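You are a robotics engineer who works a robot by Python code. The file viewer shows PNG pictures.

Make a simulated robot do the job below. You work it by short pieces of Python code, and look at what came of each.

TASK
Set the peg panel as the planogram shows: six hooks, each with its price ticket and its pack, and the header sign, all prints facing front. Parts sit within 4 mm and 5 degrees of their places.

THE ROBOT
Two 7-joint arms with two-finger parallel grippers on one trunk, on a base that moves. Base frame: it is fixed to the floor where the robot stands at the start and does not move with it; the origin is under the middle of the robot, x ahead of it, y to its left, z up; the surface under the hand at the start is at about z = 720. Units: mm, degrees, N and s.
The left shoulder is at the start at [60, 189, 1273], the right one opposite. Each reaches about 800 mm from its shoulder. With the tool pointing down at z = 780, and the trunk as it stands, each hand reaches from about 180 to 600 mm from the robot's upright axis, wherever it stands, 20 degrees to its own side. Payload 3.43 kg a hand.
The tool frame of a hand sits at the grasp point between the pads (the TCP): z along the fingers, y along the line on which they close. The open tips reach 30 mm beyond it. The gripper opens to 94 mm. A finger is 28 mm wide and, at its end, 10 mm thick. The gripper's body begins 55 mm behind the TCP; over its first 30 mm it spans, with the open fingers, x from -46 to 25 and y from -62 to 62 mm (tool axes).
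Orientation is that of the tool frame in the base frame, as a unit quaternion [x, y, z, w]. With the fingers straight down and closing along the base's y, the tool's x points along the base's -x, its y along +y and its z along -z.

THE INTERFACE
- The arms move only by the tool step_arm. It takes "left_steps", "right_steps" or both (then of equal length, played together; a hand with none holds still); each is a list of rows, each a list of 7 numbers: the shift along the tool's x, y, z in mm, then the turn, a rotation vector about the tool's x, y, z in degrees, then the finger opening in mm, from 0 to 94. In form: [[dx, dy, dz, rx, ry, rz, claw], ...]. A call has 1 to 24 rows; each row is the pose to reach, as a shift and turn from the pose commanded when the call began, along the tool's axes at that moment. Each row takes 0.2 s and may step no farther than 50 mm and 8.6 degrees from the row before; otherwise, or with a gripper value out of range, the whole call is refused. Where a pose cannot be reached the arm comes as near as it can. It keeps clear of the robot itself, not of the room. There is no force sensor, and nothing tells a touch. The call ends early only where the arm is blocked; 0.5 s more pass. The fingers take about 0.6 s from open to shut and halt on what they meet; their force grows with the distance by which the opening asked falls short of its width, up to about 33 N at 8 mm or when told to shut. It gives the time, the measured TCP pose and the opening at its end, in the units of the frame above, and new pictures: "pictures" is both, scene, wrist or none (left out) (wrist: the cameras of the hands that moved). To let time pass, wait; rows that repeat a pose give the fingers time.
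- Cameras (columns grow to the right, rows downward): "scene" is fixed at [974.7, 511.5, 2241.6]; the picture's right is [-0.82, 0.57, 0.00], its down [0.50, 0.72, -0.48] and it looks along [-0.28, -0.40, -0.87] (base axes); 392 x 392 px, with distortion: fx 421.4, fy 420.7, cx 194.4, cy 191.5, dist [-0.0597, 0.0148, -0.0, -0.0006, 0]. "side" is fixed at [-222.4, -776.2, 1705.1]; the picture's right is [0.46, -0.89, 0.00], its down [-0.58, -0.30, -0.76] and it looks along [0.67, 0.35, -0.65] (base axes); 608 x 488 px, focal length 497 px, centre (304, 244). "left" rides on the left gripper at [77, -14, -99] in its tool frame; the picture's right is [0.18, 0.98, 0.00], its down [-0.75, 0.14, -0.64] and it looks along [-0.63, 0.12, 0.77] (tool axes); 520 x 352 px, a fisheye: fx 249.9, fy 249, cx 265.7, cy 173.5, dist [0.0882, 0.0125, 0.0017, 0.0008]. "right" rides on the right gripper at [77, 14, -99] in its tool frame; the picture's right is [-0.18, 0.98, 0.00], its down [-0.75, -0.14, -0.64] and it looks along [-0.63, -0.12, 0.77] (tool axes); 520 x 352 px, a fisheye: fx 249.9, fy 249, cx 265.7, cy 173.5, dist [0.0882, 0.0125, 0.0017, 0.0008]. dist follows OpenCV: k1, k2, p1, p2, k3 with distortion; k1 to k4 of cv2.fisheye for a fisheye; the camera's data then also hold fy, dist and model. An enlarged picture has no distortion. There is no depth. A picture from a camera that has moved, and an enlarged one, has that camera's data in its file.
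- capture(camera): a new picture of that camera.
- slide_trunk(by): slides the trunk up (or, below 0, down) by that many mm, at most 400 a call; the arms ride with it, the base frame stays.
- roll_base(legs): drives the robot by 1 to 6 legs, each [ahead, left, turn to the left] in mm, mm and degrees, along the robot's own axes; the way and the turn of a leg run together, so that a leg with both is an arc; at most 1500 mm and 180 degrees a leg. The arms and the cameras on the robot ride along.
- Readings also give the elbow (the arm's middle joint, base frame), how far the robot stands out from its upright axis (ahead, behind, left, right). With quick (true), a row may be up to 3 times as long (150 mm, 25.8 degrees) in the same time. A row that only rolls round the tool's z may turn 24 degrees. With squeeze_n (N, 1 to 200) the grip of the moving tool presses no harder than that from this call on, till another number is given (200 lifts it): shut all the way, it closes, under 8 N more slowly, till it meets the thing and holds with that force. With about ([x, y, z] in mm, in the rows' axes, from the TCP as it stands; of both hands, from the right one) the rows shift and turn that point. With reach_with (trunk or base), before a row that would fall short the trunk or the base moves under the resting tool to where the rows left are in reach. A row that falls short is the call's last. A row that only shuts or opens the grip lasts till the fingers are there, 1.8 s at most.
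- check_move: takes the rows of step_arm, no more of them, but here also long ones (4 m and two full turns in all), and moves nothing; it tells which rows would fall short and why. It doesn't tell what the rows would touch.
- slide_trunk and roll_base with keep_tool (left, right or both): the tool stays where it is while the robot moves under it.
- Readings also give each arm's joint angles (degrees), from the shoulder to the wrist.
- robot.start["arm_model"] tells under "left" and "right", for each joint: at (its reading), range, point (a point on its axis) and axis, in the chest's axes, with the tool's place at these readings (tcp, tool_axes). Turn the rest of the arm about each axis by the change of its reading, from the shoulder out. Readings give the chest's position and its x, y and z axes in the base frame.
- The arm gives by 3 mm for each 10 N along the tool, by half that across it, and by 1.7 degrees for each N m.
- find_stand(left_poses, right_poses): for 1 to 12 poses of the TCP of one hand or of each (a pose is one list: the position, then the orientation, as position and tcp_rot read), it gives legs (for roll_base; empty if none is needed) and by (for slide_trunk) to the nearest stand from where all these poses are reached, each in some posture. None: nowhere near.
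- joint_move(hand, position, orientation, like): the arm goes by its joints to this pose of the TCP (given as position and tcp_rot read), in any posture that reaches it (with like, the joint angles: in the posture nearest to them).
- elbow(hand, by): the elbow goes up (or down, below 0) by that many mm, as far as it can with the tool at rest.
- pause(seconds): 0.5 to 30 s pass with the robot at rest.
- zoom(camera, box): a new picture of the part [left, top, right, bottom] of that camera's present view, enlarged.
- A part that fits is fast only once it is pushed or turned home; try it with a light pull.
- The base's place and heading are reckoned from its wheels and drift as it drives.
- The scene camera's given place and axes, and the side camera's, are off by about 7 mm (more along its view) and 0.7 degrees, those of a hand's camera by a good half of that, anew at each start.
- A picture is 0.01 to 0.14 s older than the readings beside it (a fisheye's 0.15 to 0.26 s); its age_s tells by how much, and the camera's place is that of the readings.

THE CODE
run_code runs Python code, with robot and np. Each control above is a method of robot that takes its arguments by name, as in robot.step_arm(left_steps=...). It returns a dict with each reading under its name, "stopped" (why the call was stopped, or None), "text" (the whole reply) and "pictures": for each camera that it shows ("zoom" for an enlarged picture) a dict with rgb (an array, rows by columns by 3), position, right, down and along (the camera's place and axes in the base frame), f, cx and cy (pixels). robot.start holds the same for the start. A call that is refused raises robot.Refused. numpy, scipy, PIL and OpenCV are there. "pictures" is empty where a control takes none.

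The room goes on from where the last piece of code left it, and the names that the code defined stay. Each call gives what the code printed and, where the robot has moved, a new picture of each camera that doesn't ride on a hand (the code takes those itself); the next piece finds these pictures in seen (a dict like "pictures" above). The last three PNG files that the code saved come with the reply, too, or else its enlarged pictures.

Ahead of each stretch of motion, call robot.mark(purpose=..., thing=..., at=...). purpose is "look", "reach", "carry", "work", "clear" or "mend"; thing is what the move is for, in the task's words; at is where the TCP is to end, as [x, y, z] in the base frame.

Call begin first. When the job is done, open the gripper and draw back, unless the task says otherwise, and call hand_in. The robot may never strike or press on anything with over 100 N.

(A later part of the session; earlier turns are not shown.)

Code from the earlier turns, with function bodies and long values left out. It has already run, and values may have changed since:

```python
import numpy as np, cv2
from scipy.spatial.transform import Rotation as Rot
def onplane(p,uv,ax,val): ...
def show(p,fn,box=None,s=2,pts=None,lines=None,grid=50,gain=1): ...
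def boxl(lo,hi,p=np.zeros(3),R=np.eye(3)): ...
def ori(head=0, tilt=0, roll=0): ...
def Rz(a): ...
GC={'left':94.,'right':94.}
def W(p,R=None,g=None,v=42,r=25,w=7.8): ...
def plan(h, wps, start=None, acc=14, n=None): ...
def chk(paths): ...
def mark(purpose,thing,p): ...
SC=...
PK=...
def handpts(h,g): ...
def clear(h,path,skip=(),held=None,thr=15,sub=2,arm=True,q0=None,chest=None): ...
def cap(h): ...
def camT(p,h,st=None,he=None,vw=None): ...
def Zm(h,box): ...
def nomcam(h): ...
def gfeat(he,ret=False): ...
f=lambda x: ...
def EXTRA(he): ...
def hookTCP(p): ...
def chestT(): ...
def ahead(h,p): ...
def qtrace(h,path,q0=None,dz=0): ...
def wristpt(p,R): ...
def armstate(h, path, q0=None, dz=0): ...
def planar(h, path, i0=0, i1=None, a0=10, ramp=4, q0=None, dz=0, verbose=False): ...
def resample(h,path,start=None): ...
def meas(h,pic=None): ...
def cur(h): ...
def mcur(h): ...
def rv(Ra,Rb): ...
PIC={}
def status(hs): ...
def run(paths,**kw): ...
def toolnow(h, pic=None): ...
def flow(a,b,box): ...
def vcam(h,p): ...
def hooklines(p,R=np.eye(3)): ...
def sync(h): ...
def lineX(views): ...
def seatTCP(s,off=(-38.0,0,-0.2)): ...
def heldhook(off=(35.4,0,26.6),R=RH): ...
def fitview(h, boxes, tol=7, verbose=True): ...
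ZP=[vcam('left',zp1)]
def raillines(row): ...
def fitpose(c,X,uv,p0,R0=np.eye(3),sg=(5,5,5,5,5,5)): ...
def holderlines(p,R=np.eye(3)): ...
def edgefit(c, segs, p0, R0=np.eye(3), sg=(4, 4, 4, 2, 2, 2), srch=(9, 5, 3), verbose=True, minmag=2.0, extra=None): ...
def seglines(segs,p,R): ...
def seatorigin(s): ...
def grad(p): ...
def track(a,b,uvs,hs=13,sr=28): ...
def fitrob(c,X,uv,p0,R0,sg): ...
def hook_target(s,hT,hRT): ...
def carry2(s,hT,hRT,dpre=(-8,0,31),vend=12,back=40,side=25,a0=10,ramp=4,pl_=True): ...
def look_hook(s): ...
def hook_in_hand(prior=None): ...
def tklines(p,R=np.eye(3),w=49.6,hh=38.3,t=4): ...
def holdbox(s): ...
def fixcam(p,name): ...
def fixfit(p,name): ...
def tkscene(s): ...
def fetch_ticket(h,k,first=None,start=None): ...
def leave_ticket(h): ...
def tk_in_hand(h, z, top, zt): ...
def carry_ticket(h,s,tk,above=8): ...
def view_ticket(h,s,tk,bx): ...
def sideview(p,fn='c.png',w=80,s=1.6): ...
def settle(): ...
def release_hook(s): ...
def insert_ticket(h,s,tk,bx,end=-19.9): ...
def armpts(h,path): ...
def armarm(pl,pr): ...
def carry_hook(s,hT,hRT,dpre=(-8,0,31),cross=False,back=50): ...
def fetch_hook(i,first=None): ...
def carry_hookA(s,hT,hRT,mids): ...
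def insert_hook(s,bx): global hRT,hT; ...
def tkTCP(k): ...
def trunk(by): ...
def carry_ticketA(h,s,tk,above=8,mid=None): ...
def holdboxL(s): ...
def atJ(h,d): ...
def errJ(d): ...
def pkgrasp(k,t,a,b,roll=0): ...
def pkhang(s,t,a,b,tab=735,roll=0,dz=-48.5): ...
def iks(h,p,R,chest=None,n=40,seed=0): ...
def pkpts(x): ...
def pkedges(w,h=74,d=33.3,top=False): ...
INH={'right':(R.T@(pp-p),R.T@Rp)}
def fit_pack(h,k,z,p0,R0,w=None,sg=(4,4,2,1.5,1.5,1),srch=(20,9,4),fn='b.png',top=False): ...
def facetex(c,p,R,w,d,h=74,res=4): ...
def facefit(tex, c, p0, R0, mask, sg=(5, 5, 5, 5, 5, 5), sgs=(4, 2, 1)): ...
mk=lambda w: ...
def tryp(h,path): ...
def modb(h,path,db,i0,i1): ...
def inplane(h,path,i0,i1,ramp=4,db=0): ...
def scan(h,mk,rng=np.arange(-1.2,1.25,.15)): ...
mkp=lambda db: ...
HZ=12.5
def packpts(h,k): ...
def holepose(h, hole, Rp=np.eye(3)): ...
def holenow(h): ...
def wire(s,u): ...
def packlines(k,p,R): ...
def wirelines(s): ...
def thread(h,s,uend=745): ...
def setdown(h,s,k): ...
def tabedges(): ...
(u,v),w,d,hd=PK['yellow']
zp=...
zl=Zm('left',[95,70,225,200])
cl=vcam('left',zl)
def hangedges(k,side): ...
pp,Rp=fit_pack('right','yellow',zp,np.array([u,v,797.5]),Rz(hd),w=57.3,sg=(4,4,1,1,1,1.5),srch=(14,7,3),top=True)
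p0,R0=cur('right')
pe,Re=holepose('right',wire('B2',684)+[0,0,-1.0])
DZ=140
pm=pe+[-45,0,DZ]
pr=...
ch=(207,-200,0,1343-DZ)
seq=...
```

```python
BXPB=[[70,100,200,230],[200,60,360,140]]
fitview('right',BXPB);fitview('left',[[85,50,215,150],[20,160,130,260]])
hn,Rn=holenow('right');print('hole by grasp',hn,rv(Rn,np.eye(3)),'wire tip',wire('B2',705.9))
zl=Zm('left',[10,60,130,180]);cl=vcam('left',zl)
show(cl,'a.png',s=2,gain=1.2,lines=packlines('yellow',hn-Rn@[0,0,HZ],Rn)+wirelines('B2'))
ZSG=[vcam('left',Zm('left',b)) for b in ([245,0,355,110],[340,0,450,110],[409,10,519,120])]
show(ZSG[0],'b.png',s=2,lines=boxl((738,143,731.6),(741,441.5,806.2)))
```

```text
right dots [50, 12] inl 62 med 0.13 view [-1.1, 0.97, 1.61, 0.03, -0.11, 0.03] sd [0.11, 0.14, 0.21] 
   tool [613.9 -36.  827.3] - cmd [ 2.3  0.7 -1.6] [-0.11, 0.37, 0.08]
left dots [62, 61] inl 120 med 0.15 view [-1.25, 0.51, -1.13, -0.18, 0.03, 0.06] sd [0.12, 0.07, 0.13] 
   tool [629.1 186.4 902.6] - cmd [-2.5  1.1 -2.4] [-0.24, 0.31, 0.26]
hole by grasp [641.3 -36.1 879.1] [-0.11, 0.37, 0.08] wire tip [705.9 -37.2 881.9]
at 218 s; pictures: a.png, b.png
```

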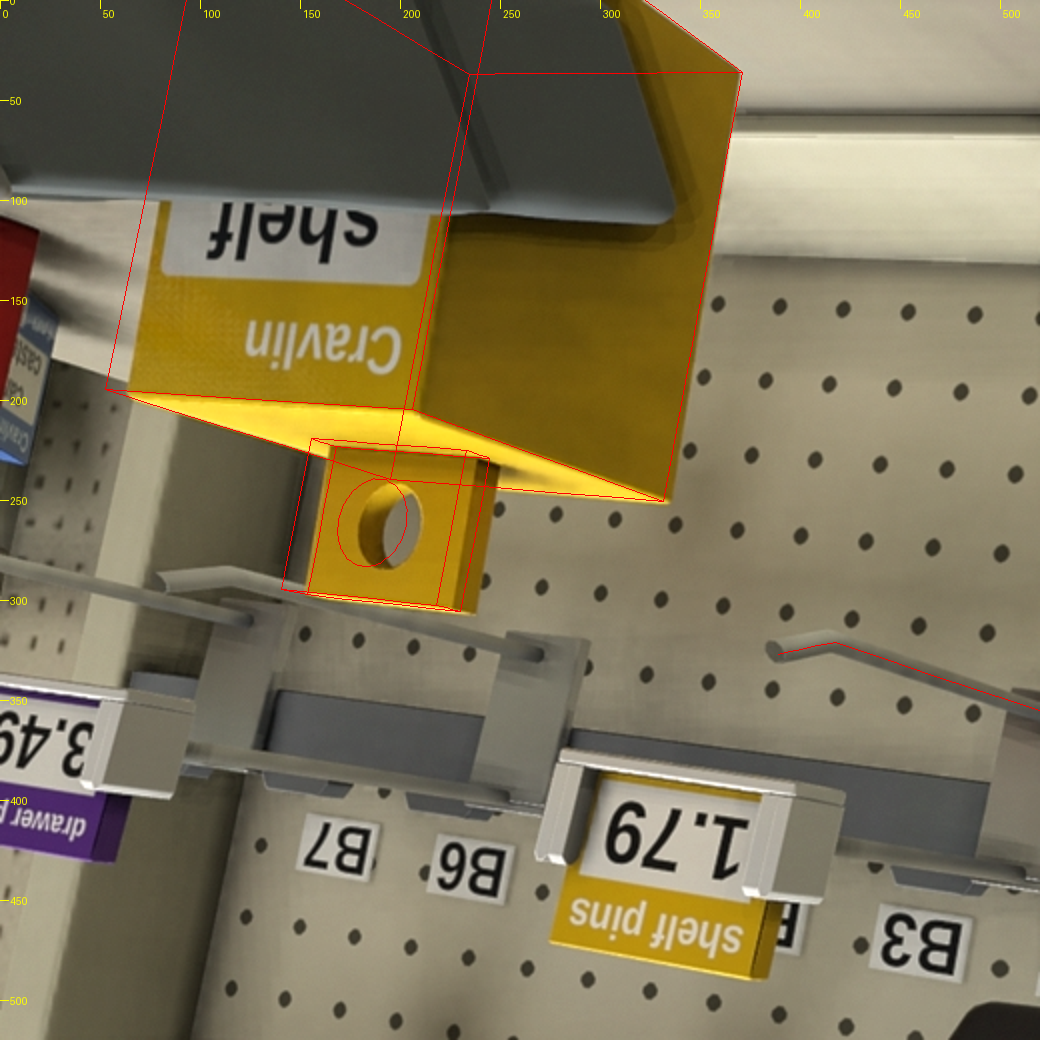

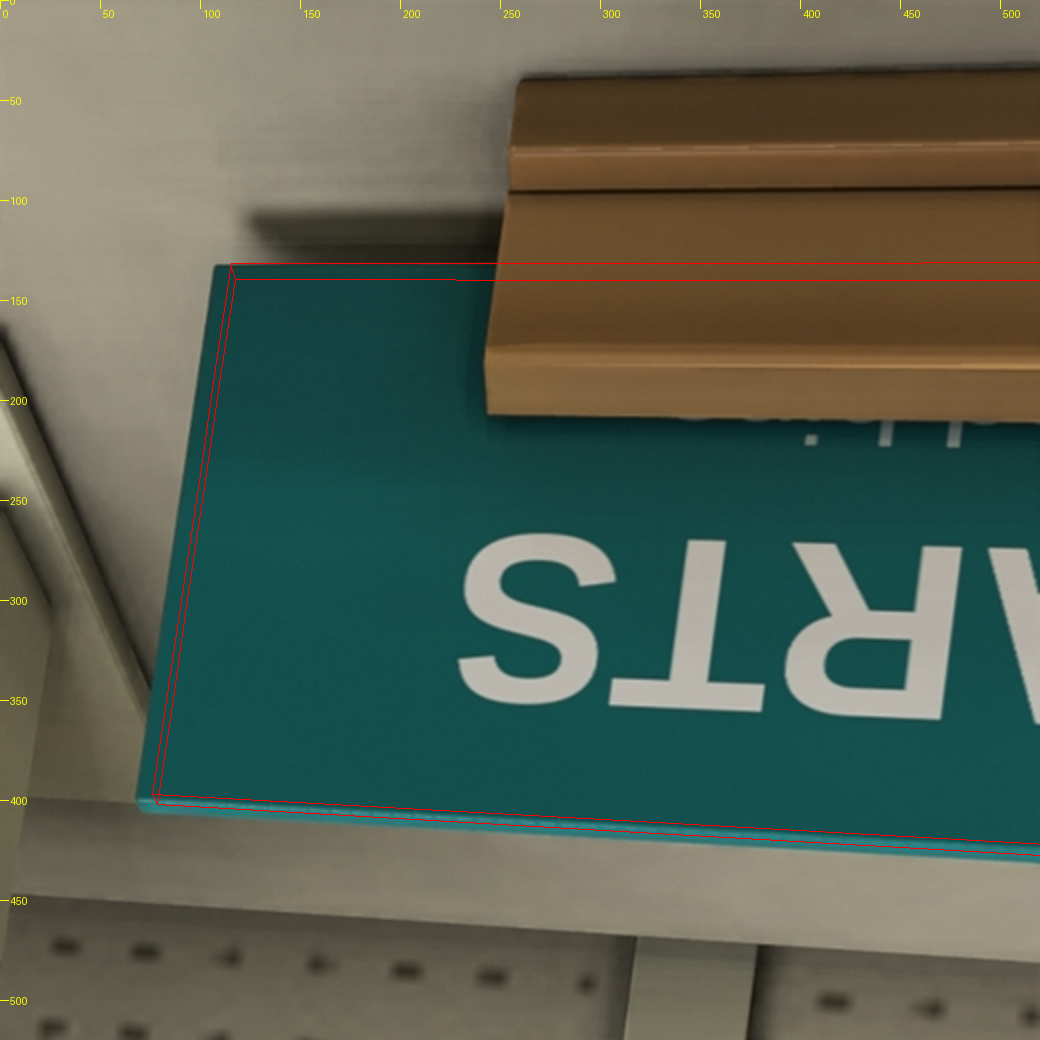

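```python
X=onplane(cl,(195,265),1,hn[1])+[1.5,0,0];print('hole seen',X,X-hn)
p,R=toolnow('right');o,Rr=INH['right']
Rn2=Rot.from_rotvec(np.radians([0,1.5,0])).as_matrix()@Rn
INH['right']=(R.T@(X-Rn2@[0,0,HZ]-p),R.T@Rn2)
def thread(h,s,uend=745):
    hn,Rn=holenow(h);sync(h);tip=wire(s,705.9);g=GC[h]
    P=lambda u,z,**k:W(*holepose(h,[u,tip[1],z]),g,**k)
    return plan(h,([P(682,tip[2]-0.3,v=18,r=6)] if hn[0]<670 else [])+[P(697,tip[2]-0.3,v=8,r=3),P(707,tip[2]-0.6,v=7,r=3),P(719,wire(s,719)[2]+0.8,v=8,r=4),P(uend,wire(s,uend)[2]-1.5,v=11)],acc=5)
pr=thread('right','B2');print(len(pr));clear('right',pr,skip=('pk_yellow',),thr=25);r=chk({'right':pr})
if 'every row' in r['text']:
    run({'right':pr});settle()
    fitview('right',[[40,90,190,240],[190,40,360,130]]);fitview('left',[[130,50,215,150],[20,160,130,260]])
    hn,Rn=holenow('right');print('hole',hn,'vs wire',hn-wire('B2',hn[0]),rv(Rn,np.eye(3)))
    zl=Zm('left',[60,70,170,180]);cl=vcam('left',zl)
    show(cl,'a.png',s=2,gain=1.2,lines=packlines('yellow',hn-Rn@[0,0,HZ],Rn)+wirelines('B2'))
```

```text
hole seen [643.5 -36.1 879.5] [2.3 0.  0.4]
sync right [ 2.3  0.7 -1.6] [-0.11, 0.37, 0.08]
13
right clear: {('body', 'hkB2'): (14.8, 12), ('body', 'tkB2'): (21.3, 12)} | ik err 0.0 q [-52.0, 79.0, 36.0, 37.0, 70.0, -48.0, -30.0]
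check: 13 rows; every row is in reach
right cmd [717.1 -37.  822.2] | read [ 0.8  0.1 -0.8] [-0.04, -0.05, -0.06] | cam [-1.  -0.3 -0.6] [-0.13, -0.16, -0.09] | grip 56.4 q [-53, 78, 36, 38, 70, -48, -29]
t 220.4 chest [ 208.5 -197.5 1207.6]
right dots [53, 14] inl 66 med 0.12 view [0.67, 0.46, 0.84, 0.05, -0.02, -0.0] sd [0.08, 0.07, 0.11] 
   tool [716.5 -36.9 822.5] - cmd [-0.6  0.1  0.3] [-0.07, -0.2, -0.09]
left dots [25, 58] inl 82 med 0.12 view [-1.32, 0.4, -1.2, -0.16, -0.02, 0.06] sd [0.12, 0.07, 0.16] 
   tool [629.  186.4 902.5] - cmd [-2.6  1.1 -2.5] [-0.23, 0.26, 0.26]
hole [744.2 -37.1 875.8] vs wire [ 0.   0.1 -1.1] [-0.07, -0.2, -0.09]
at 221 s; pictures: scene, side, a.png
```

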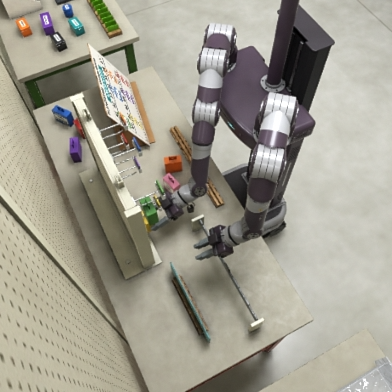

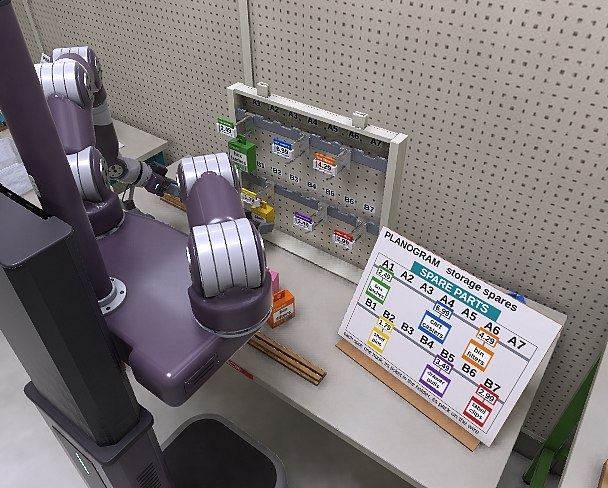

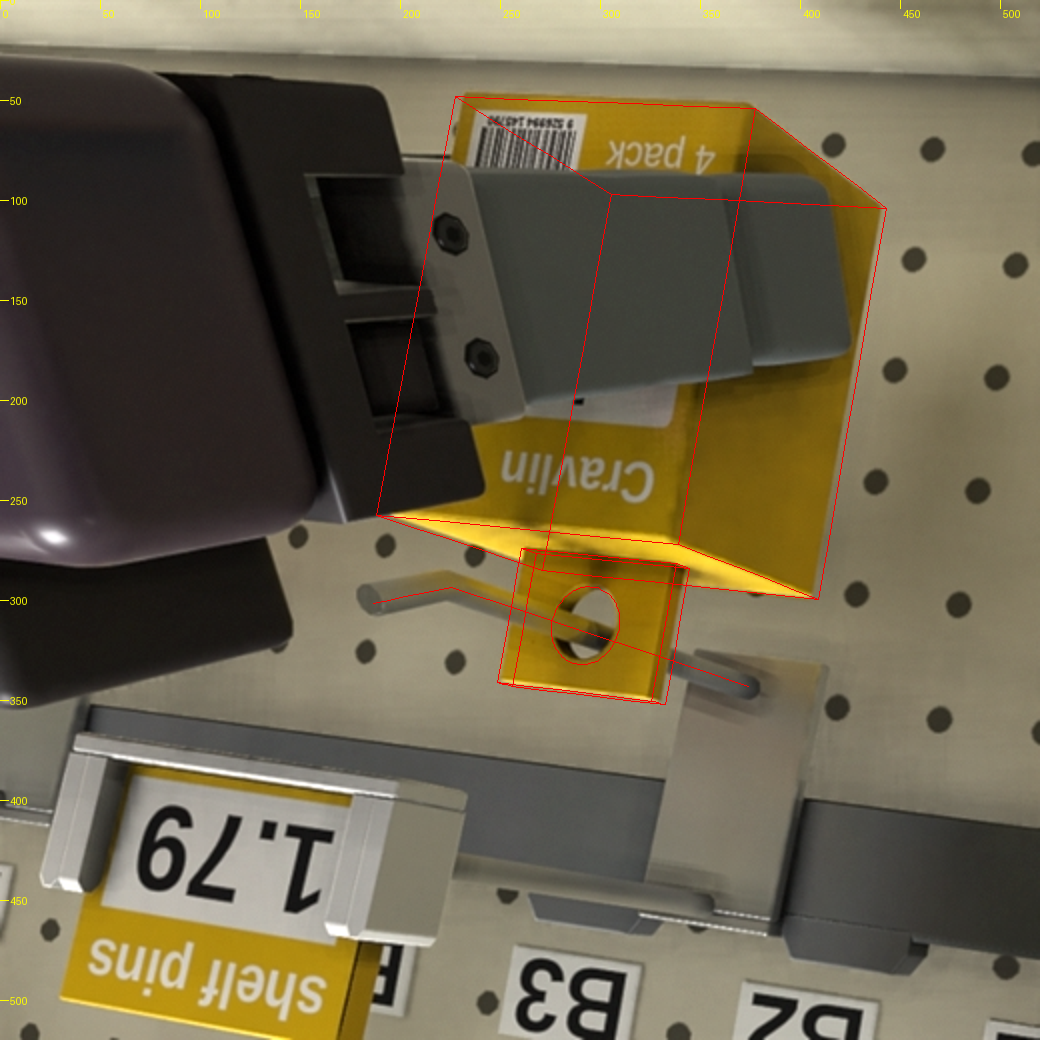

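```python
setdown('right','B2','yellow');settle()
zl=Zm('left',[60,60,170,170]);cl=vcam('left',zl);fitview('left',[[130,50,215,150],[20,160,130,260]]);cl=vcam('left',zl)
show(cl,'a.png',s=2,gain=1.2,lines=packlines('yellow',wire('B2',744.2)+[0,0,-17.5],np.eye(3)))
print([ (i,np.round(c['position'])) for i,c in enumerate(ZP)])
```

```text
sync right [-0.6  0.1  0.3] [-0.07, -0.2, -0.09]
right cmd [716.3 -37.  818.8] | read [ 0.  -0.8 -0.5] [0.07, -0.35, -0.01] | cam [ 0.4  0.1 -1.6] [0.07, -0.32, -0.11] | grip 56.4 q [-53, 79, 35, 38, 70, -48, -29]
t 221.8 chest [ 208.2 -197.7 1207.7]
right cmd [716.3 -37.  818.8] | read [ 0.1 -0.2 -1.1] [0.25, 0.23, -0.14] | cam [ 1.  -0.2 -0.5] [0.18, 0.2, -0.21] | grip 80.2 q [-52, 79, 35, 38, 70, -48, -29]
t 222.3 chest [ 208.6 -197.4 1207.6]
left dots [24, 58] inl 80 med 0.12 view [0.23, 0.38, -1.36, -0.12, 0.03, 0.11] sd [0.13, 0.08, 0.16] 
   tool [629.  186.3 902.5] - cmd [-2.6  1.  -2.5] [-0.23, 0.26, 0.27]
[(0, array([ 625., -352., 1002.])), (1, array([ 632., -291., 1194.])), (2, array([ 632., -291., 1194.]))]
at 223 s; pictures: scene, side, a.png
```

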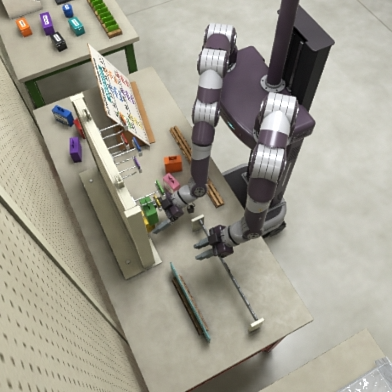

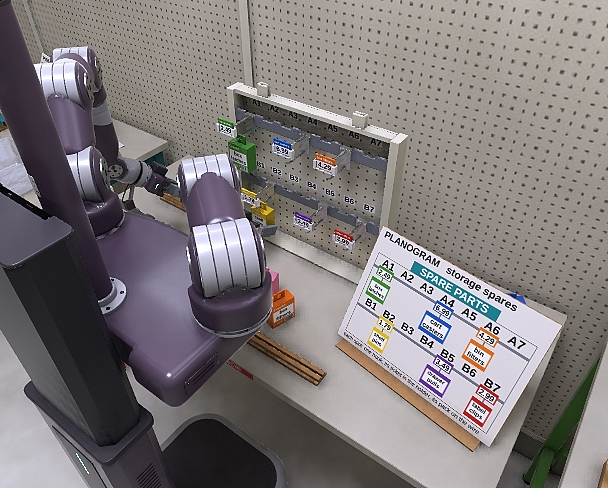

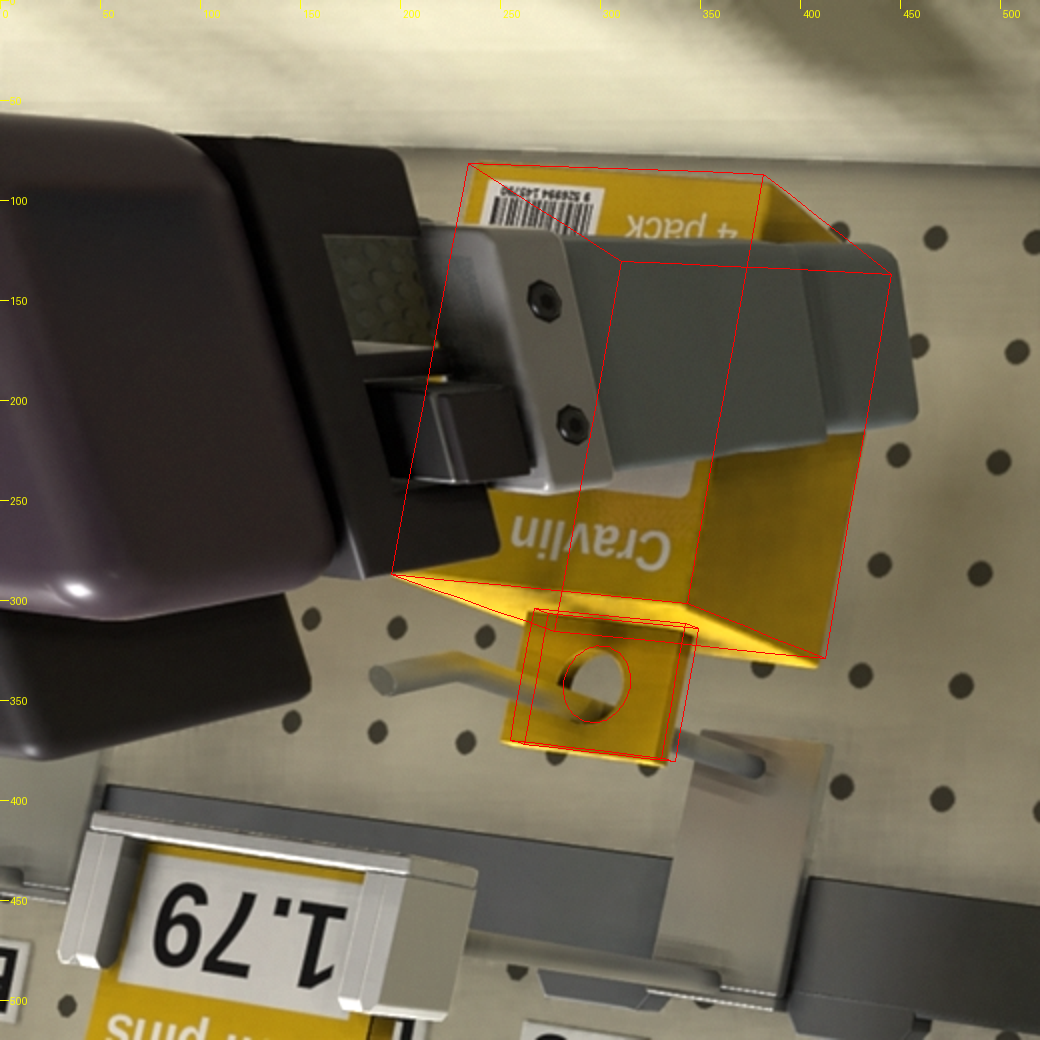

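```python
z1=Zm('side',[100,300,400,488]);show(z1,'a.png',s=1.6,gain=1.8)
z2=Zm('scene',[30,80,130,180]);show(z2,'b.png',s=2,gain=1.2)
z3=Zm('scene',[150,0,392,260]);show(z3,'c.png',s=2,gain=1.5)
```

```text
at 223 s; pictures: a.png, b.png, c.png
```

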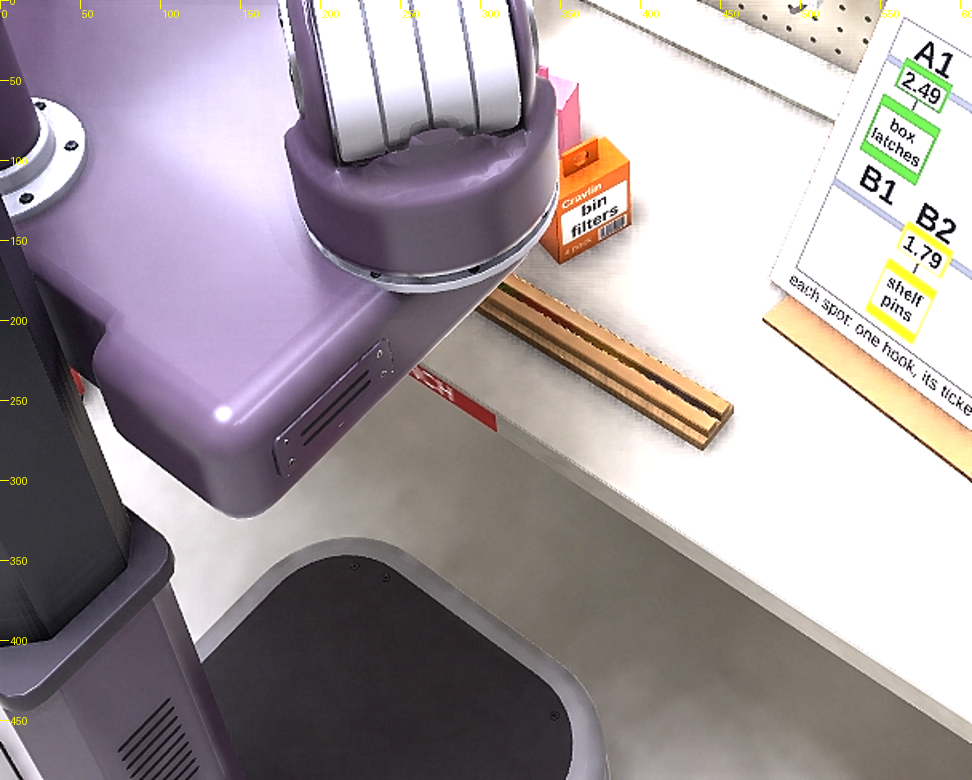

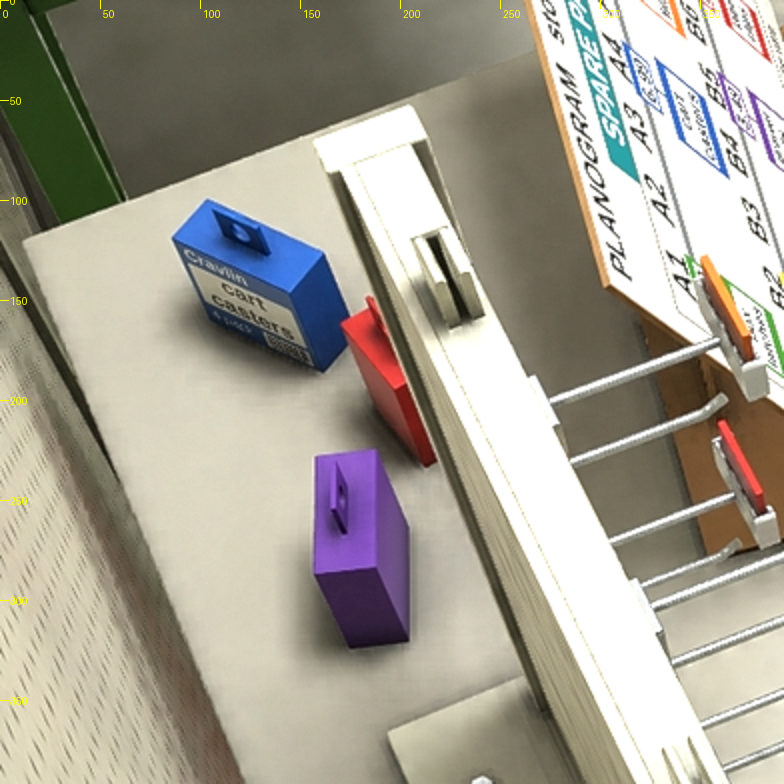

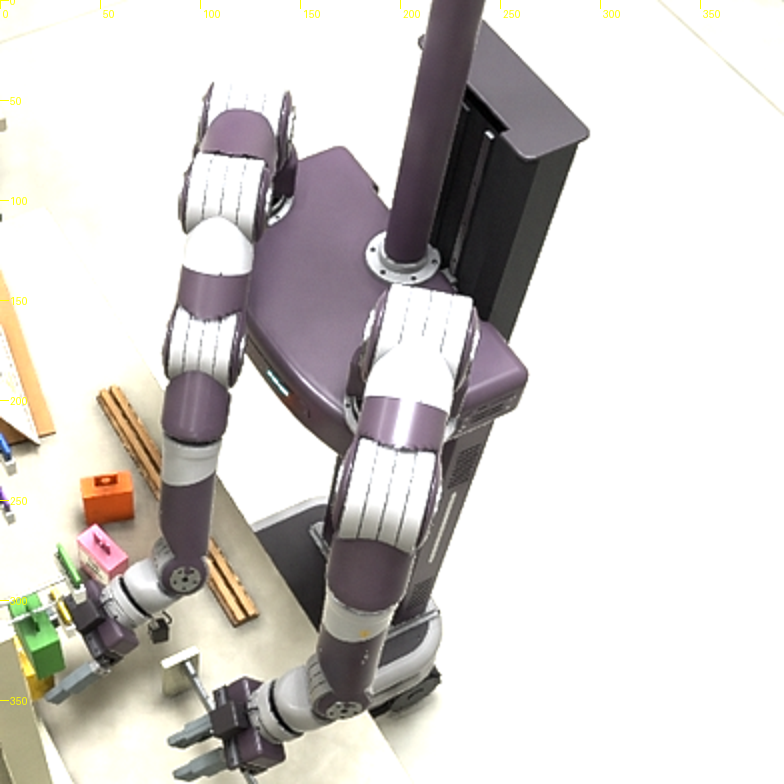

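```python
def topgrasp(k,flip=0,up=6):
    (u,v),w,d,hd=PK[k];return np.array([u,v,797.5+up]),ori(hd-90+180*flip,0)
po,Ro=topgrasp('orange');p0,R0=cur('right')
pr0=plan('right',[W(p0+[-58,0,2],R0,80,v=26,r=15),W([618,-62,880],ori(15,42,15),72,r=35),W([585,-150,915],ori(20,16,30),64,r=40),W(po+[0,0,85],Ro,58,r=25),W(po+[0,0,52],Ro,56,v=25)])
st=armstate('right',pr0);print(len(pr0),np.round([s[0] for s in st]),np.round([s[1] for s in st],1))
qtrace('right',pr0);clear('right',pr0,thr=30)
```

```text
15 [-21. -23. -23. -23. -22. -20. -15.  -9.  -2.   3.   7.   9.  10.   9.   8.] [-45.1 -46.9 -48.  -42.7 -34.5 -26.5 -20.1 -14.7  -9.4  -5.3  -2.6  -0.8  -0.1  -0.1  -0.1]
   0 [707. -37. 819.] [-53.  78.  37.  39.  70. -49. -28.] 0.0
   1 [685. -37. 820.] [-56.  75.  40.  41.  70. -51. -25.] 0.0
   2 [661. -38. 822.] [-58.  71.  44.  44.  71. -52. -22.] 0.0
   3 [647. -44. 837.] [-58.  61.  49.  51.  68. -47. -18.] 0.0
   4 [634. -52. 857.] [-56.  49.  55.  58.  63. -40. -13.] 0.0
   5 [621. -63. 875.] [-53.  39.  60.  64.  58. -32.  -9.] 0.0
   6 [611. -82. 888.] [-50.  32.  60.  70.  58. -24.  -8.] 0.0
   7 [ 601. -106.  898.] [-47.  28.  57.  77.  62. -17. -12.] 0.0
   8 [ 592. -131.  907.] [-43.  28.  50.  87.  68. -10. -19.] 0.0
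   9 [ 581. -159.  910.] [-39.  31.  39.  97.  73.  -6. -24.] 0.0
   10 [ 566. -195.  904.] [-34.  35.  31. 105.  75.  -3. -28.] 0.0
   11 [ 550. -231.  894.] [-29.  40.  24. 112.  75.  -1. -30.] 0.0
   12 [ 541. -253.  883.] [-26.  43.  22. 114.  74.  -0. -31.] 0.0
   13 [ 540. -255.  863.] [-26.  42.  31. 107.  74.  -0. -31.] 0.0
   14 [ 540. -255.  856.] [-26.  42.  34. 104.  74.  -0. -31.] 0.0
right clear: {('body', 'hkB2'): (23.8, 0), ('body', 'tkB2'): (28.5, 0), ('fing', 'pk_yellow'): (9.8, 0), ('body', 'rack'): (29.5, 2), ('fing', 'pk_orange'): (26.9, 14)} | ik err 0.0 q [-26.0, 42.0, 34.0, 104.0, 73.0, -0.0, -30.0]
at 223 s; pictures: none, as the robot has not moved
```

```python
from scipy.spatial import cKDTree
def handcloud(h,p,R,g):
    return {k:X@R.T+p for k,X in handpts(h,g).items()}
def handhand(pl,pr,thr=40):
    N=max(len(pl),len(pr));res={}
    for i in range(N):
        A=handcloud('left',*pl[min(i,len(pl)-1)]);B=handcloud('right',*pr[min(i,len(pr)-1)])
        for kb,Y in B.items():
            T=cKDTree(Y)
            for ka,X in A.items():
                d=T.query(X)[0].min()
                if d<thr and d<res.get((ka,kb),(1e9,))[0]: res[(ka,kb)]=(round(float(d),1),i)
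    print('left-right hands',res)
print({k:len(X) for k,X in handpts('left',30).items()})
def leangrasp(pp,Rp,side,lean,lat,dz):
    # thickness grasp from above; side=+1: the wrist leans to the pack's left (+y of the pack frame)
    return pp+Rp@[0,side*lat,dz],Rp@ori(-90*side,lean)
def frontgrasp(pp,Rp,t=64,a=25,b=38): return pp+Rp@[-a,0,-b],Rp@ori(0,t)
(u,v),w,d,hd=PK['orange'];ppo=np.array([u,v,797.5]);Rpo=Rz(hd)
ch=(208,-200,0,1308)
for lean,lat,dz in [(30,8,-8),(25,6,-8),(25,8,8)]:
    pL,RL_=leangrasp(ppo,Rpo,1,lean,lat,dz);print(lean,lat,dz,np.round(pL),iks('left',pL,RL_,ch,n=12))
    clear('left',[(pL,RL_,54)],skip=('pk_orange',),arm=False,thr=30)
    ph=np.array([600,-255,950.]);Rh=Rz(28);pL2,RL2=leangrasp(ph,Rh,1,lean,lat,dz);pR,RR=frontgrasp(ph,Rh)
    print('  ',iks('left',pL2,RL2,ch,n=12),iks('right',pR,RR,ch,n=12));handhand([(pL2,RL2,34),(pL2,RL2,54)],[(pR,RR,88)])
    clear('left',[(pL2,RL2,54)],skip=('pk_orange',),arm=False,thr=40);clear('right',[(pR,RR,88)],skip=('pk_orange',),arm=False,thr=40)
```

```text
{'body': 742, 'wrist': 448, 'cam': 304, 'fing': 876}
30 8 -8 [ 532. -252.  790.] [[-52, 64, 76, 37, 38, -27, -4], [-52, 62, 86, 23, -135, 23, 168]]
left clear: {('fing', 'pk_pink'): (24.5, 0)} | ik err 0 q [48.0, 39.0, 48.0, 87.0, -72.0, -46.0, 9.0]
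   [[-28, 31, 71, 67, 129, 22, -162], [-28, 64, 9, 112, -30, -34, -5]] [[-13, 99, 0, 123, -14, -105, -10]]
left-right hands {('body', 'body'): (19.4, 1), ('fing', 'body'): (12.5, 1), ('body', 'fing'): (33.5, 0), ('fing', 'fing'): (18.2, 1)}
left clear: {} | ik err 0 q [48.0, 39.0, 48.0, 87.0, -72.0, -46.0, 9.0]
right clear: {} | ik err 0 q [-52.0, 79.0, 35.0, 38.0, 70.0, -48.0, -29.0]
25 6 -8 [ 534. -253.  790.] [[-50, 65, 68, 45, 35, -23, -3], [-50, 62, 79, 32, -137, 19, 168]]
left clear: {('fing', 'pk_pink'): (23.7, 0)} | ik err 0 q [48.0, 39.0, 48.0, 87.0, -72.0, -46.0, 9.0]
   [[-29, 32, 67, 67, 120, 15, -152], [-29, 63, 9, 110, -32, -26, -1], [-29, 27, 79, 56, -76, -14, 46]] [[-13, 99, 0, 123, -14, -105, -10]]
left-right hands {('body', 'body'): (18.2, 0), ('fing', 'body'): (12.4, 1), ('body', 'fing'): (37.3, 1), ('fing', 'fing'): (21.2, 1)}
left clear: {} | ik err 0 q [48.0, 39.0, 48.0, 87.0, -72.0, -46.0, 9.0]
right clear: {} | ik err 0 q [-52.0, 79.0, 35.0, 38.0, 70.0, -48.0, -29.0]
25 8 8 [ 532. -252.  806.] [[-50, 59, 71, 46, 36, -23, -4], [-50, 57, 81, 35, -137, 19, 168]]
left clear: {('fing', 'pk_pink'): (24.9, 0)} | ik err 0 q [48.0, 39.0, 48.0, 87.0, -72.0, -46.0, 9.0]
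   [[-29, 29, 67, 70, 118, 15, -149], [-29, 59, 10, 111, -33, -25, 0]] [[-13, 99, 0, 123, -14, -105, -10]]
left-right hands {('body', 'body'): (32.1, 0), ('fing', 'body'): (12.3, 1), ('fing', 'fing'): (26.1, 1)}
left clear: {} | ik err 0 q [48.0, 39.0, 48.0, 87.0, -72.0, -46.0, 9.0]
right clear: {} | ik err 0 q [-52.0, 79.0, 35.0, 38.0, 70.0, -48.0, -29.0]
at 223 s; pictures: none, as the robot has not moved
```

```python
p0,R0=cur('right');pa=plan('right',[W(p0+[-68,0,2],R0,80,v=26)])
clear('right',pa+[(pa[-1][0]+[0,0,z],R0,80.) for z in (30,60,100)],thr=30,arm=False)
mark('clear','yellow pack, hung on B2',pa[-1][0]+[0,0,100])
run({'right':pa});trunk(100)
LEAN=(36,6,-10)
pLg,RLg=leangrasp(ppo,Rpo,1,*LEAN);preL=pLg-RLg[:,2]*50+[0,0,22]
ph=np.array([585,-360,930.]);Rh=Rz(28);pRg,RRg=frontgrasp(ph,Rh);preR=pRg-Rh[:,0]*62+[0,0,3]
pr=plan('right',[W([590,-110,935],ori(5,62),84,v=42,r=40),W([550,-290,915],ori(15,63),88,v=40,r=40),W(preR,RRg,90,v=26)])
pl=plan('left',[W([600,60,1010],ori(-18,45),36,v=30,r=40),W([535,-130,960],ori(-18,38),48,v=34,r=50),W(preL,RLg,56,v=28)])
print(len(pl),len(pr));qtrace('left',pl);qtrace('right',pr);clear('left',pl,thr=30);clear('right',pr,thr=30);handhand(pl,pr,80);armarm(pl,pr);chk({'left':pl,'right':pr})
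```

```text
right clear: {('body', 'hkB2'): (21.6, 0), ('body', 'tkB2'): (27.5, 0), ('fing', 'pk_yellow'): (9.8, 0), ('body', 'rack'): (26.2, 3.5), ('fing', 'rack'): (24.3, 4), ('fing', 'hkB2'): (14.6, 7), ('fing', 'tkB2'): (18.3, 7)} | ik err 0 q [-52.0, 79.0, 35.0, 38.0, 70.0, -48.0, -29.0]
right cmd [648.3 -37.  820.8] | read [ 1.6 -0.3 -1.6] [0.29, 0.23, 0.01] | cam [ 1.1 -2.1 -1.1] [0.24, 0.16, -0.05] | grip 80.2 q [-60, 71, 44, 45, 72, -53, -21]
t 224.2 chest [ 208.1 -197.4 1207.6]
trunk moved [  0.3   0.  100.7] None []
left cmd [ 631.9  185.1 1005. ] | read [-0.7  1.  -2.1] [-0.17, 0.51, 0.18] | cam [-1.8  0.5 -2. ] [-0.18, 0.48, 0.04] | grip 29.9 q [48, 39, 46, 88, -72, -46, 9]
right cmd [648.6 -37.2 920.8] | read [ 0.8 -1.1  0.2] [0.19, 0.23, -0.05] | cam [ 0.5 -1.2 -2.3] [0.13, 0.27, -0.16] | grip 80.2 q [-60, 70, 46, 44, 72, -53, -21]
t 226.0 chest [ 209.2 -198.  1305.2]
19 14
   0 [ 630.  177. 1005.] [ 47.  38.  48.  89. -70. -46.   7.] 0.0
   1 [ 625.  157. 1006.] [ 45.  35.  50.  92. -65. -46.   4.] 0.0
   2 [ 618.  129. 1007.] [ 42.  31.  54.  95. -59. -47.  -0.] 0.0
   3 [ 611.  102. 1008.] [ 38.  28.  57.  98. -53. -48.  -4.] 0.0
   4 [ 603.   74. 1008.] [ 33.  25.  60. 100. -47. -49.  -6.] 0.0
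   5 [ 595.   46. 1005.] [ 28.  24.  63. 102. -40. -51.  -9.] 0.0
   6 [585.  16. 998.] [ 21.  23.  66. 103. -32. -54. -10.] 0.0
   7 [575. -13. 991.] [ 13.  23.  69. 104. -24. -56.  -9.] 0.0
   8 [565. -43. 983.] [  3.  23.  71. 104. -16. -58.  -7.] 0.0
   9 [555. -73. 975.] [ -8.  24.  72. 103.  -7. -59.  -4.] 0.0
   10 [ 545. -102.  966.] [-19.  26.  72. 102.   1. -59.   0.] 0.0
   11 [ 536. -128.  954.] [-28.  28.  72.  99.   8. -58.   4.] 0.0
   12 [ 530. -149.  940.] [-35.  32.  72.  96.  13. -56.   7.] 0.0
   13 [ 525. -168.  923.] [-41.  36.  71.  91.  17. -55.   9.] 0.0
   14 [ 520. -187.  905.] [-46.  41.  70.  87.  21. -53.  10.] 0.0
   15 [ 516. -206.  887.] [-50.  45.  68.  82.  25. -50.  11.] 0.0
   16 [ 511. -225.  869.] [-54.  50.  66.  77.  29. -48.  11.] 0.0
   17 [ 507. -239.  855.] [-57.  54.  64.  74.  32. -46.  11.] 0.0
   18 [ 506. -244.  850.] [-58.  56.  63.  73.  33. -45.  10.] 0.0
   0 [643. -44. 922.] [-60.  68.  48.  46.  71. -54. -20.] 0.0
   1 [629. -62. 926.] [-61.  63.  53.  50.  67. -55. -15.] 0.0
   2 [607. -90. 931.] [-61.  56.  61.  55.  61. -58.  -7.] 0.0
   3 [ 589. -125.  932.] [-60.  50.  69.  60.  54. -62.  -1.] 0.0
   4 [ 578. -162.  929.] [-57.  48.  75.  63.  46. -66.   5.] 0.0
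   5 [ 570. -201.  925.] [-51.  47.  80.  65.  38. -72.   8.] 0.0
   6 [ 561. -239.  921.] [-43.  47.  85.  67.  28. -79.   9.] 0.0
   7 [ 552. -276.  916.] [-31.  48.  88.  67.  15. -86.   6.] 0.0
   8 [ 545. -302.  913.] [-18.  50.  90.  66.   1. -90.   0.] 0.0
   9 [ 536. -326.  908.] [ -0.  52.  91.  65. -17. -90.  -9.] 0.0
   10 [ 527. -350.  904.] [ 19.  54.  90.  64. -36. -86. -18.] 0.0
   11 [ 518. -374.  900.] [ 37.  55.  89.  63. -54. -78. -24.] 0.0
   12 [ 511. -394.  896.] [ 48.  56.  86.  62. -66. -72. -25.] 0.0
   13 [ 508. -401.  895.] [ 51.  57.  85.  62. -70. -70. -25.] 0.0
left clear: {('fing', 'pk_orange'): (19.9, 16.5)} | ik err 0.0 q [-58.0, 56.0, 63.0, 73.0, 33.0, -45.0, 10.0]
right clear: {('fing', 'hkB2'): (15.0, 0), ('fing', 'tkB2'): (18.5, 0)} | ik err 0.0 q [51.0, 57.0, 85.0, 62.0, -70.0, -70.0, -25.0]
left-right hands {('body', 'fing'): (57.3, 18), ('fing', 'fing'): (54.7, 18)}
arm to arm (axes) [231, 230, 232, 240, 251, 261, 268, 274, 269, 263, 256, 252, 249, 235, 214, 195, 178, 167, 163]
check: 19 rows; every row is in reach
at 226 s; pictures: scene, side
```

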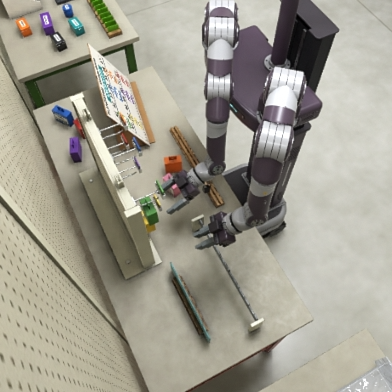

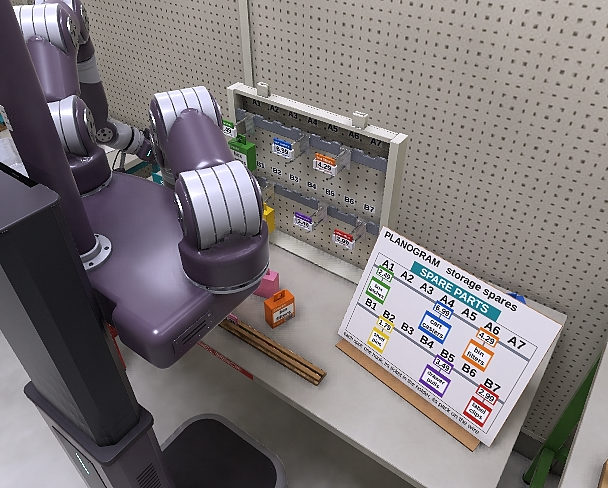

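```python
pr=plan('right',[W([590,-110,935],ori(5,62),84,v=42,r=40),W([560,-280,918],ori(15,63),88,v=40,r=40),W(preR,RRg,90,v=16)])
print(len(pr));handhand(pl,pr,80);d=armarm(pl,pr);r=chk({'left':pl,'right':pr})
if 'every row' in r['text'] and d>150:
    mark('reach','orange pack',pLg);run({'left':pl,'right':pr});settle()
    PIC['left']=cap('left');PIC['right']=cap('right')
    show(camT(PIC['left'],'left'),'a.png',lines=packlines('orange',ppo,Rpo),s=2,gain=1.2);show(camT(PIC['right'],'right'),'b.png',s=2,gain=1.2)
```

```text
18
left-right hands {('fing', 'fing'): (54.7, 18), ('body', 'fing'): (57.3, 18)}
arm to arm (axes) [231, 228, 229, 235, 245, 254, 260, 260, 248, 232, 216, 202, 192, 185, 179, 175, 171, 167, 163]
check: 19 rows; every row is in reach
["left joints allow a turn about the tool's z of: [190.0, 0.0]", "right joints allow a turn about the tool's z of: [210.0, -150.0]"]
left cmd [ 506.  -244.2  850. ] | read [-1.9 -2.6  0.5] [-0.06, 0.23, 0.16] | cam [-2.4 -3.2  0.1] [-0.01, 0.36, 0.26] | grip 54.9 q [-58, 56, 63, 74, 32, -46, 11]
right cmd [ 508.2 -400.8  895. ] | read [ 1.2 -1.9 -1.3] [0.17, 0.05, -0.16] | cam [-0.1 -2.6 -1.2] [0.1, -0.0, -0.21] | grip 89.2 q [50, 59, 80, 67, -68, -72, -27]
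t 230.9 chest [ 207.9 -202.8 1304.6]
at 231 s; pictures: scene, side, a.png, b.png
```

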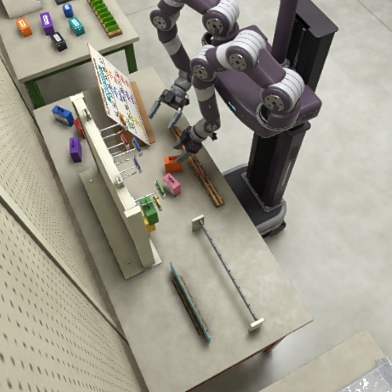

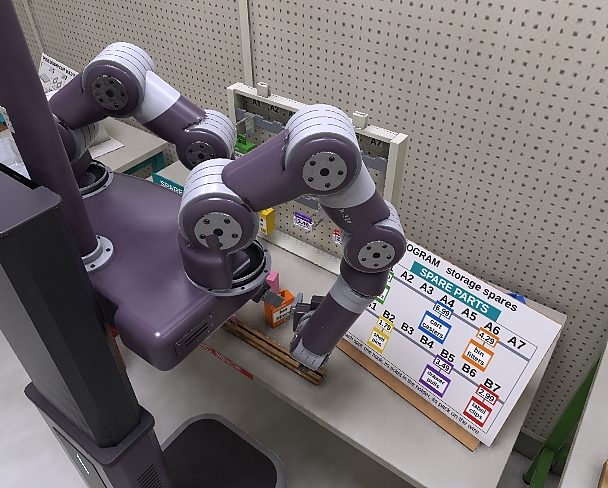

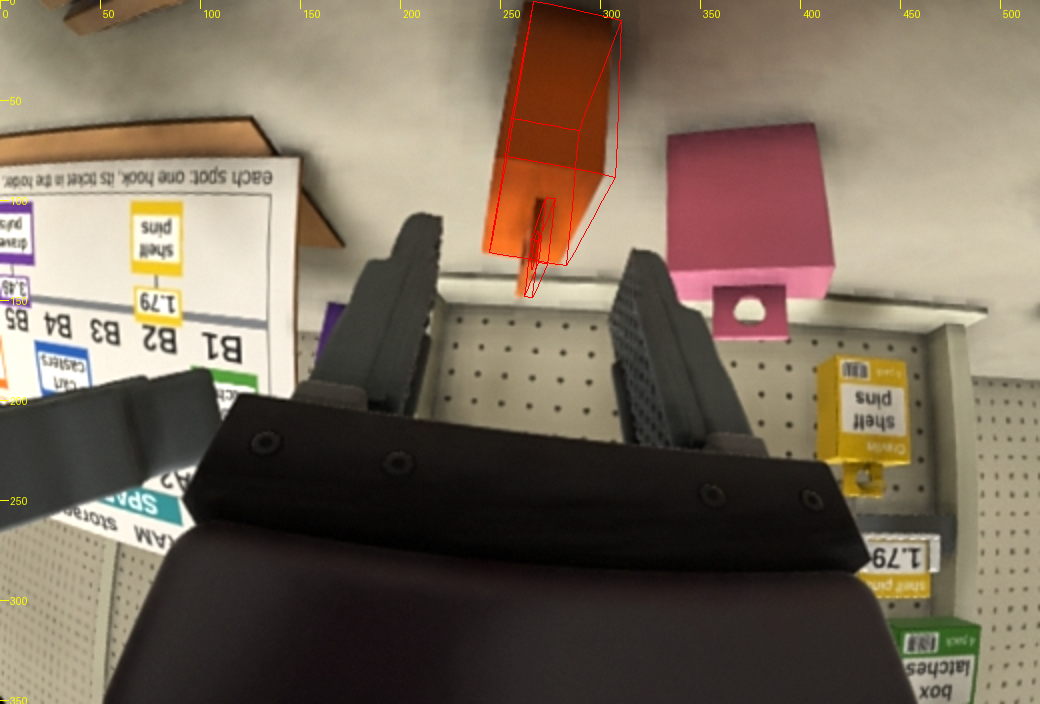

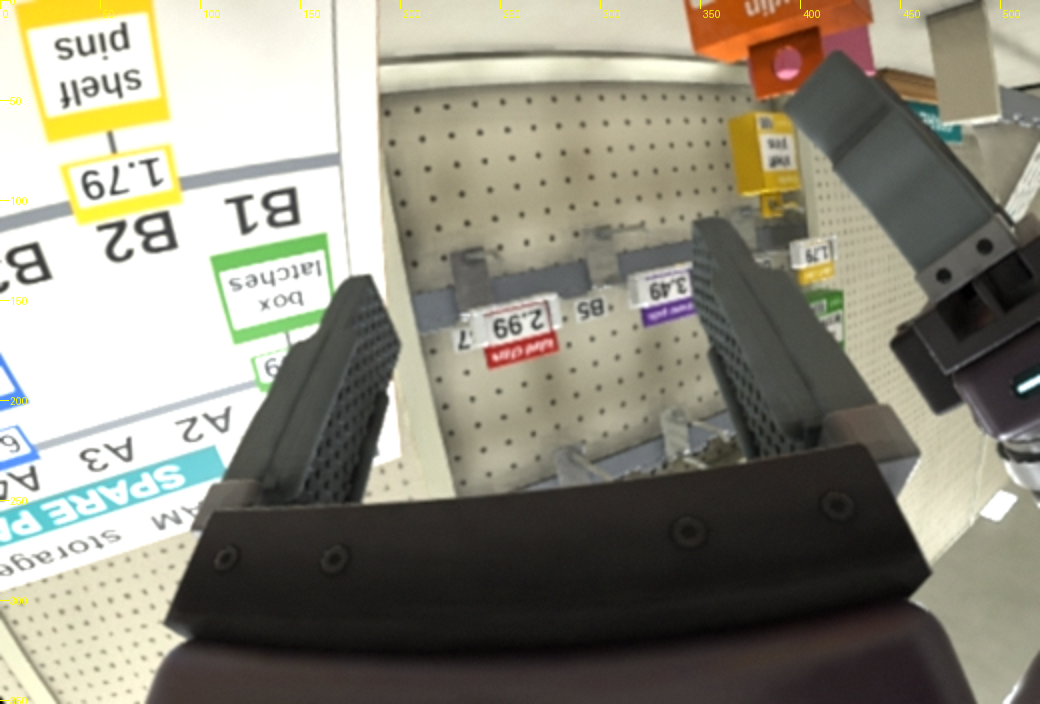

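```python
fitview('left',[[215,140,320,230],[380,150,480,260]])
zo=Zm('left',[195,0,355,160]);co=vcam('left',zo);w,d=PK['orange'][1:3]
def sideedges(w,d,s=1):
    y=s*w/2
    return [((-d/2,y,-74),(-d/2,y,0)),((d/2,y,-74),(d/2,y,0)),((-d/2,y,0),(d/2,y,0)),((-d/2,y,0),(-d/2,-y,0)),((d/2,y,0),(d/2,-y,0)),((-d/2,-y,0),(-3,-y,0)),((3,-y,0),(d/2,-y,0))]
pp,Rp=edgefit(co,sideedges(w,d),ppo,Rpo,sg=(4,4,1,.3,.3,3),srch=(22,9,3));print(rv(Rp,np.eye(3)))
show(co,'a.png',lines=packlines('orange',pp,Rp),s=2,gain=1.3)
```

```text
left dots [25, 16] inl 40 med 0.16 view [-0.15, 1.29, -0.22, -0.01, -0.03, 0.02] sd [0.13, 0.28, 0.39] 
   tool [ 503.5 -246.   849.9] - cmd [-2.5 -1.9 -0. ] [-0.02, 0.33, 0.27]
fit [ 538.2 -256.6  798.3] d [-1.58, -1.82, 0.77, 0.2, 0.19, 0.18] sd [0.08, 0.02, 0.05, 0.04, 0.05, 0.04] n 278 inl 0.98
[0.3, 0.04, 72.68]
at 231 s; pictures: a.png
```

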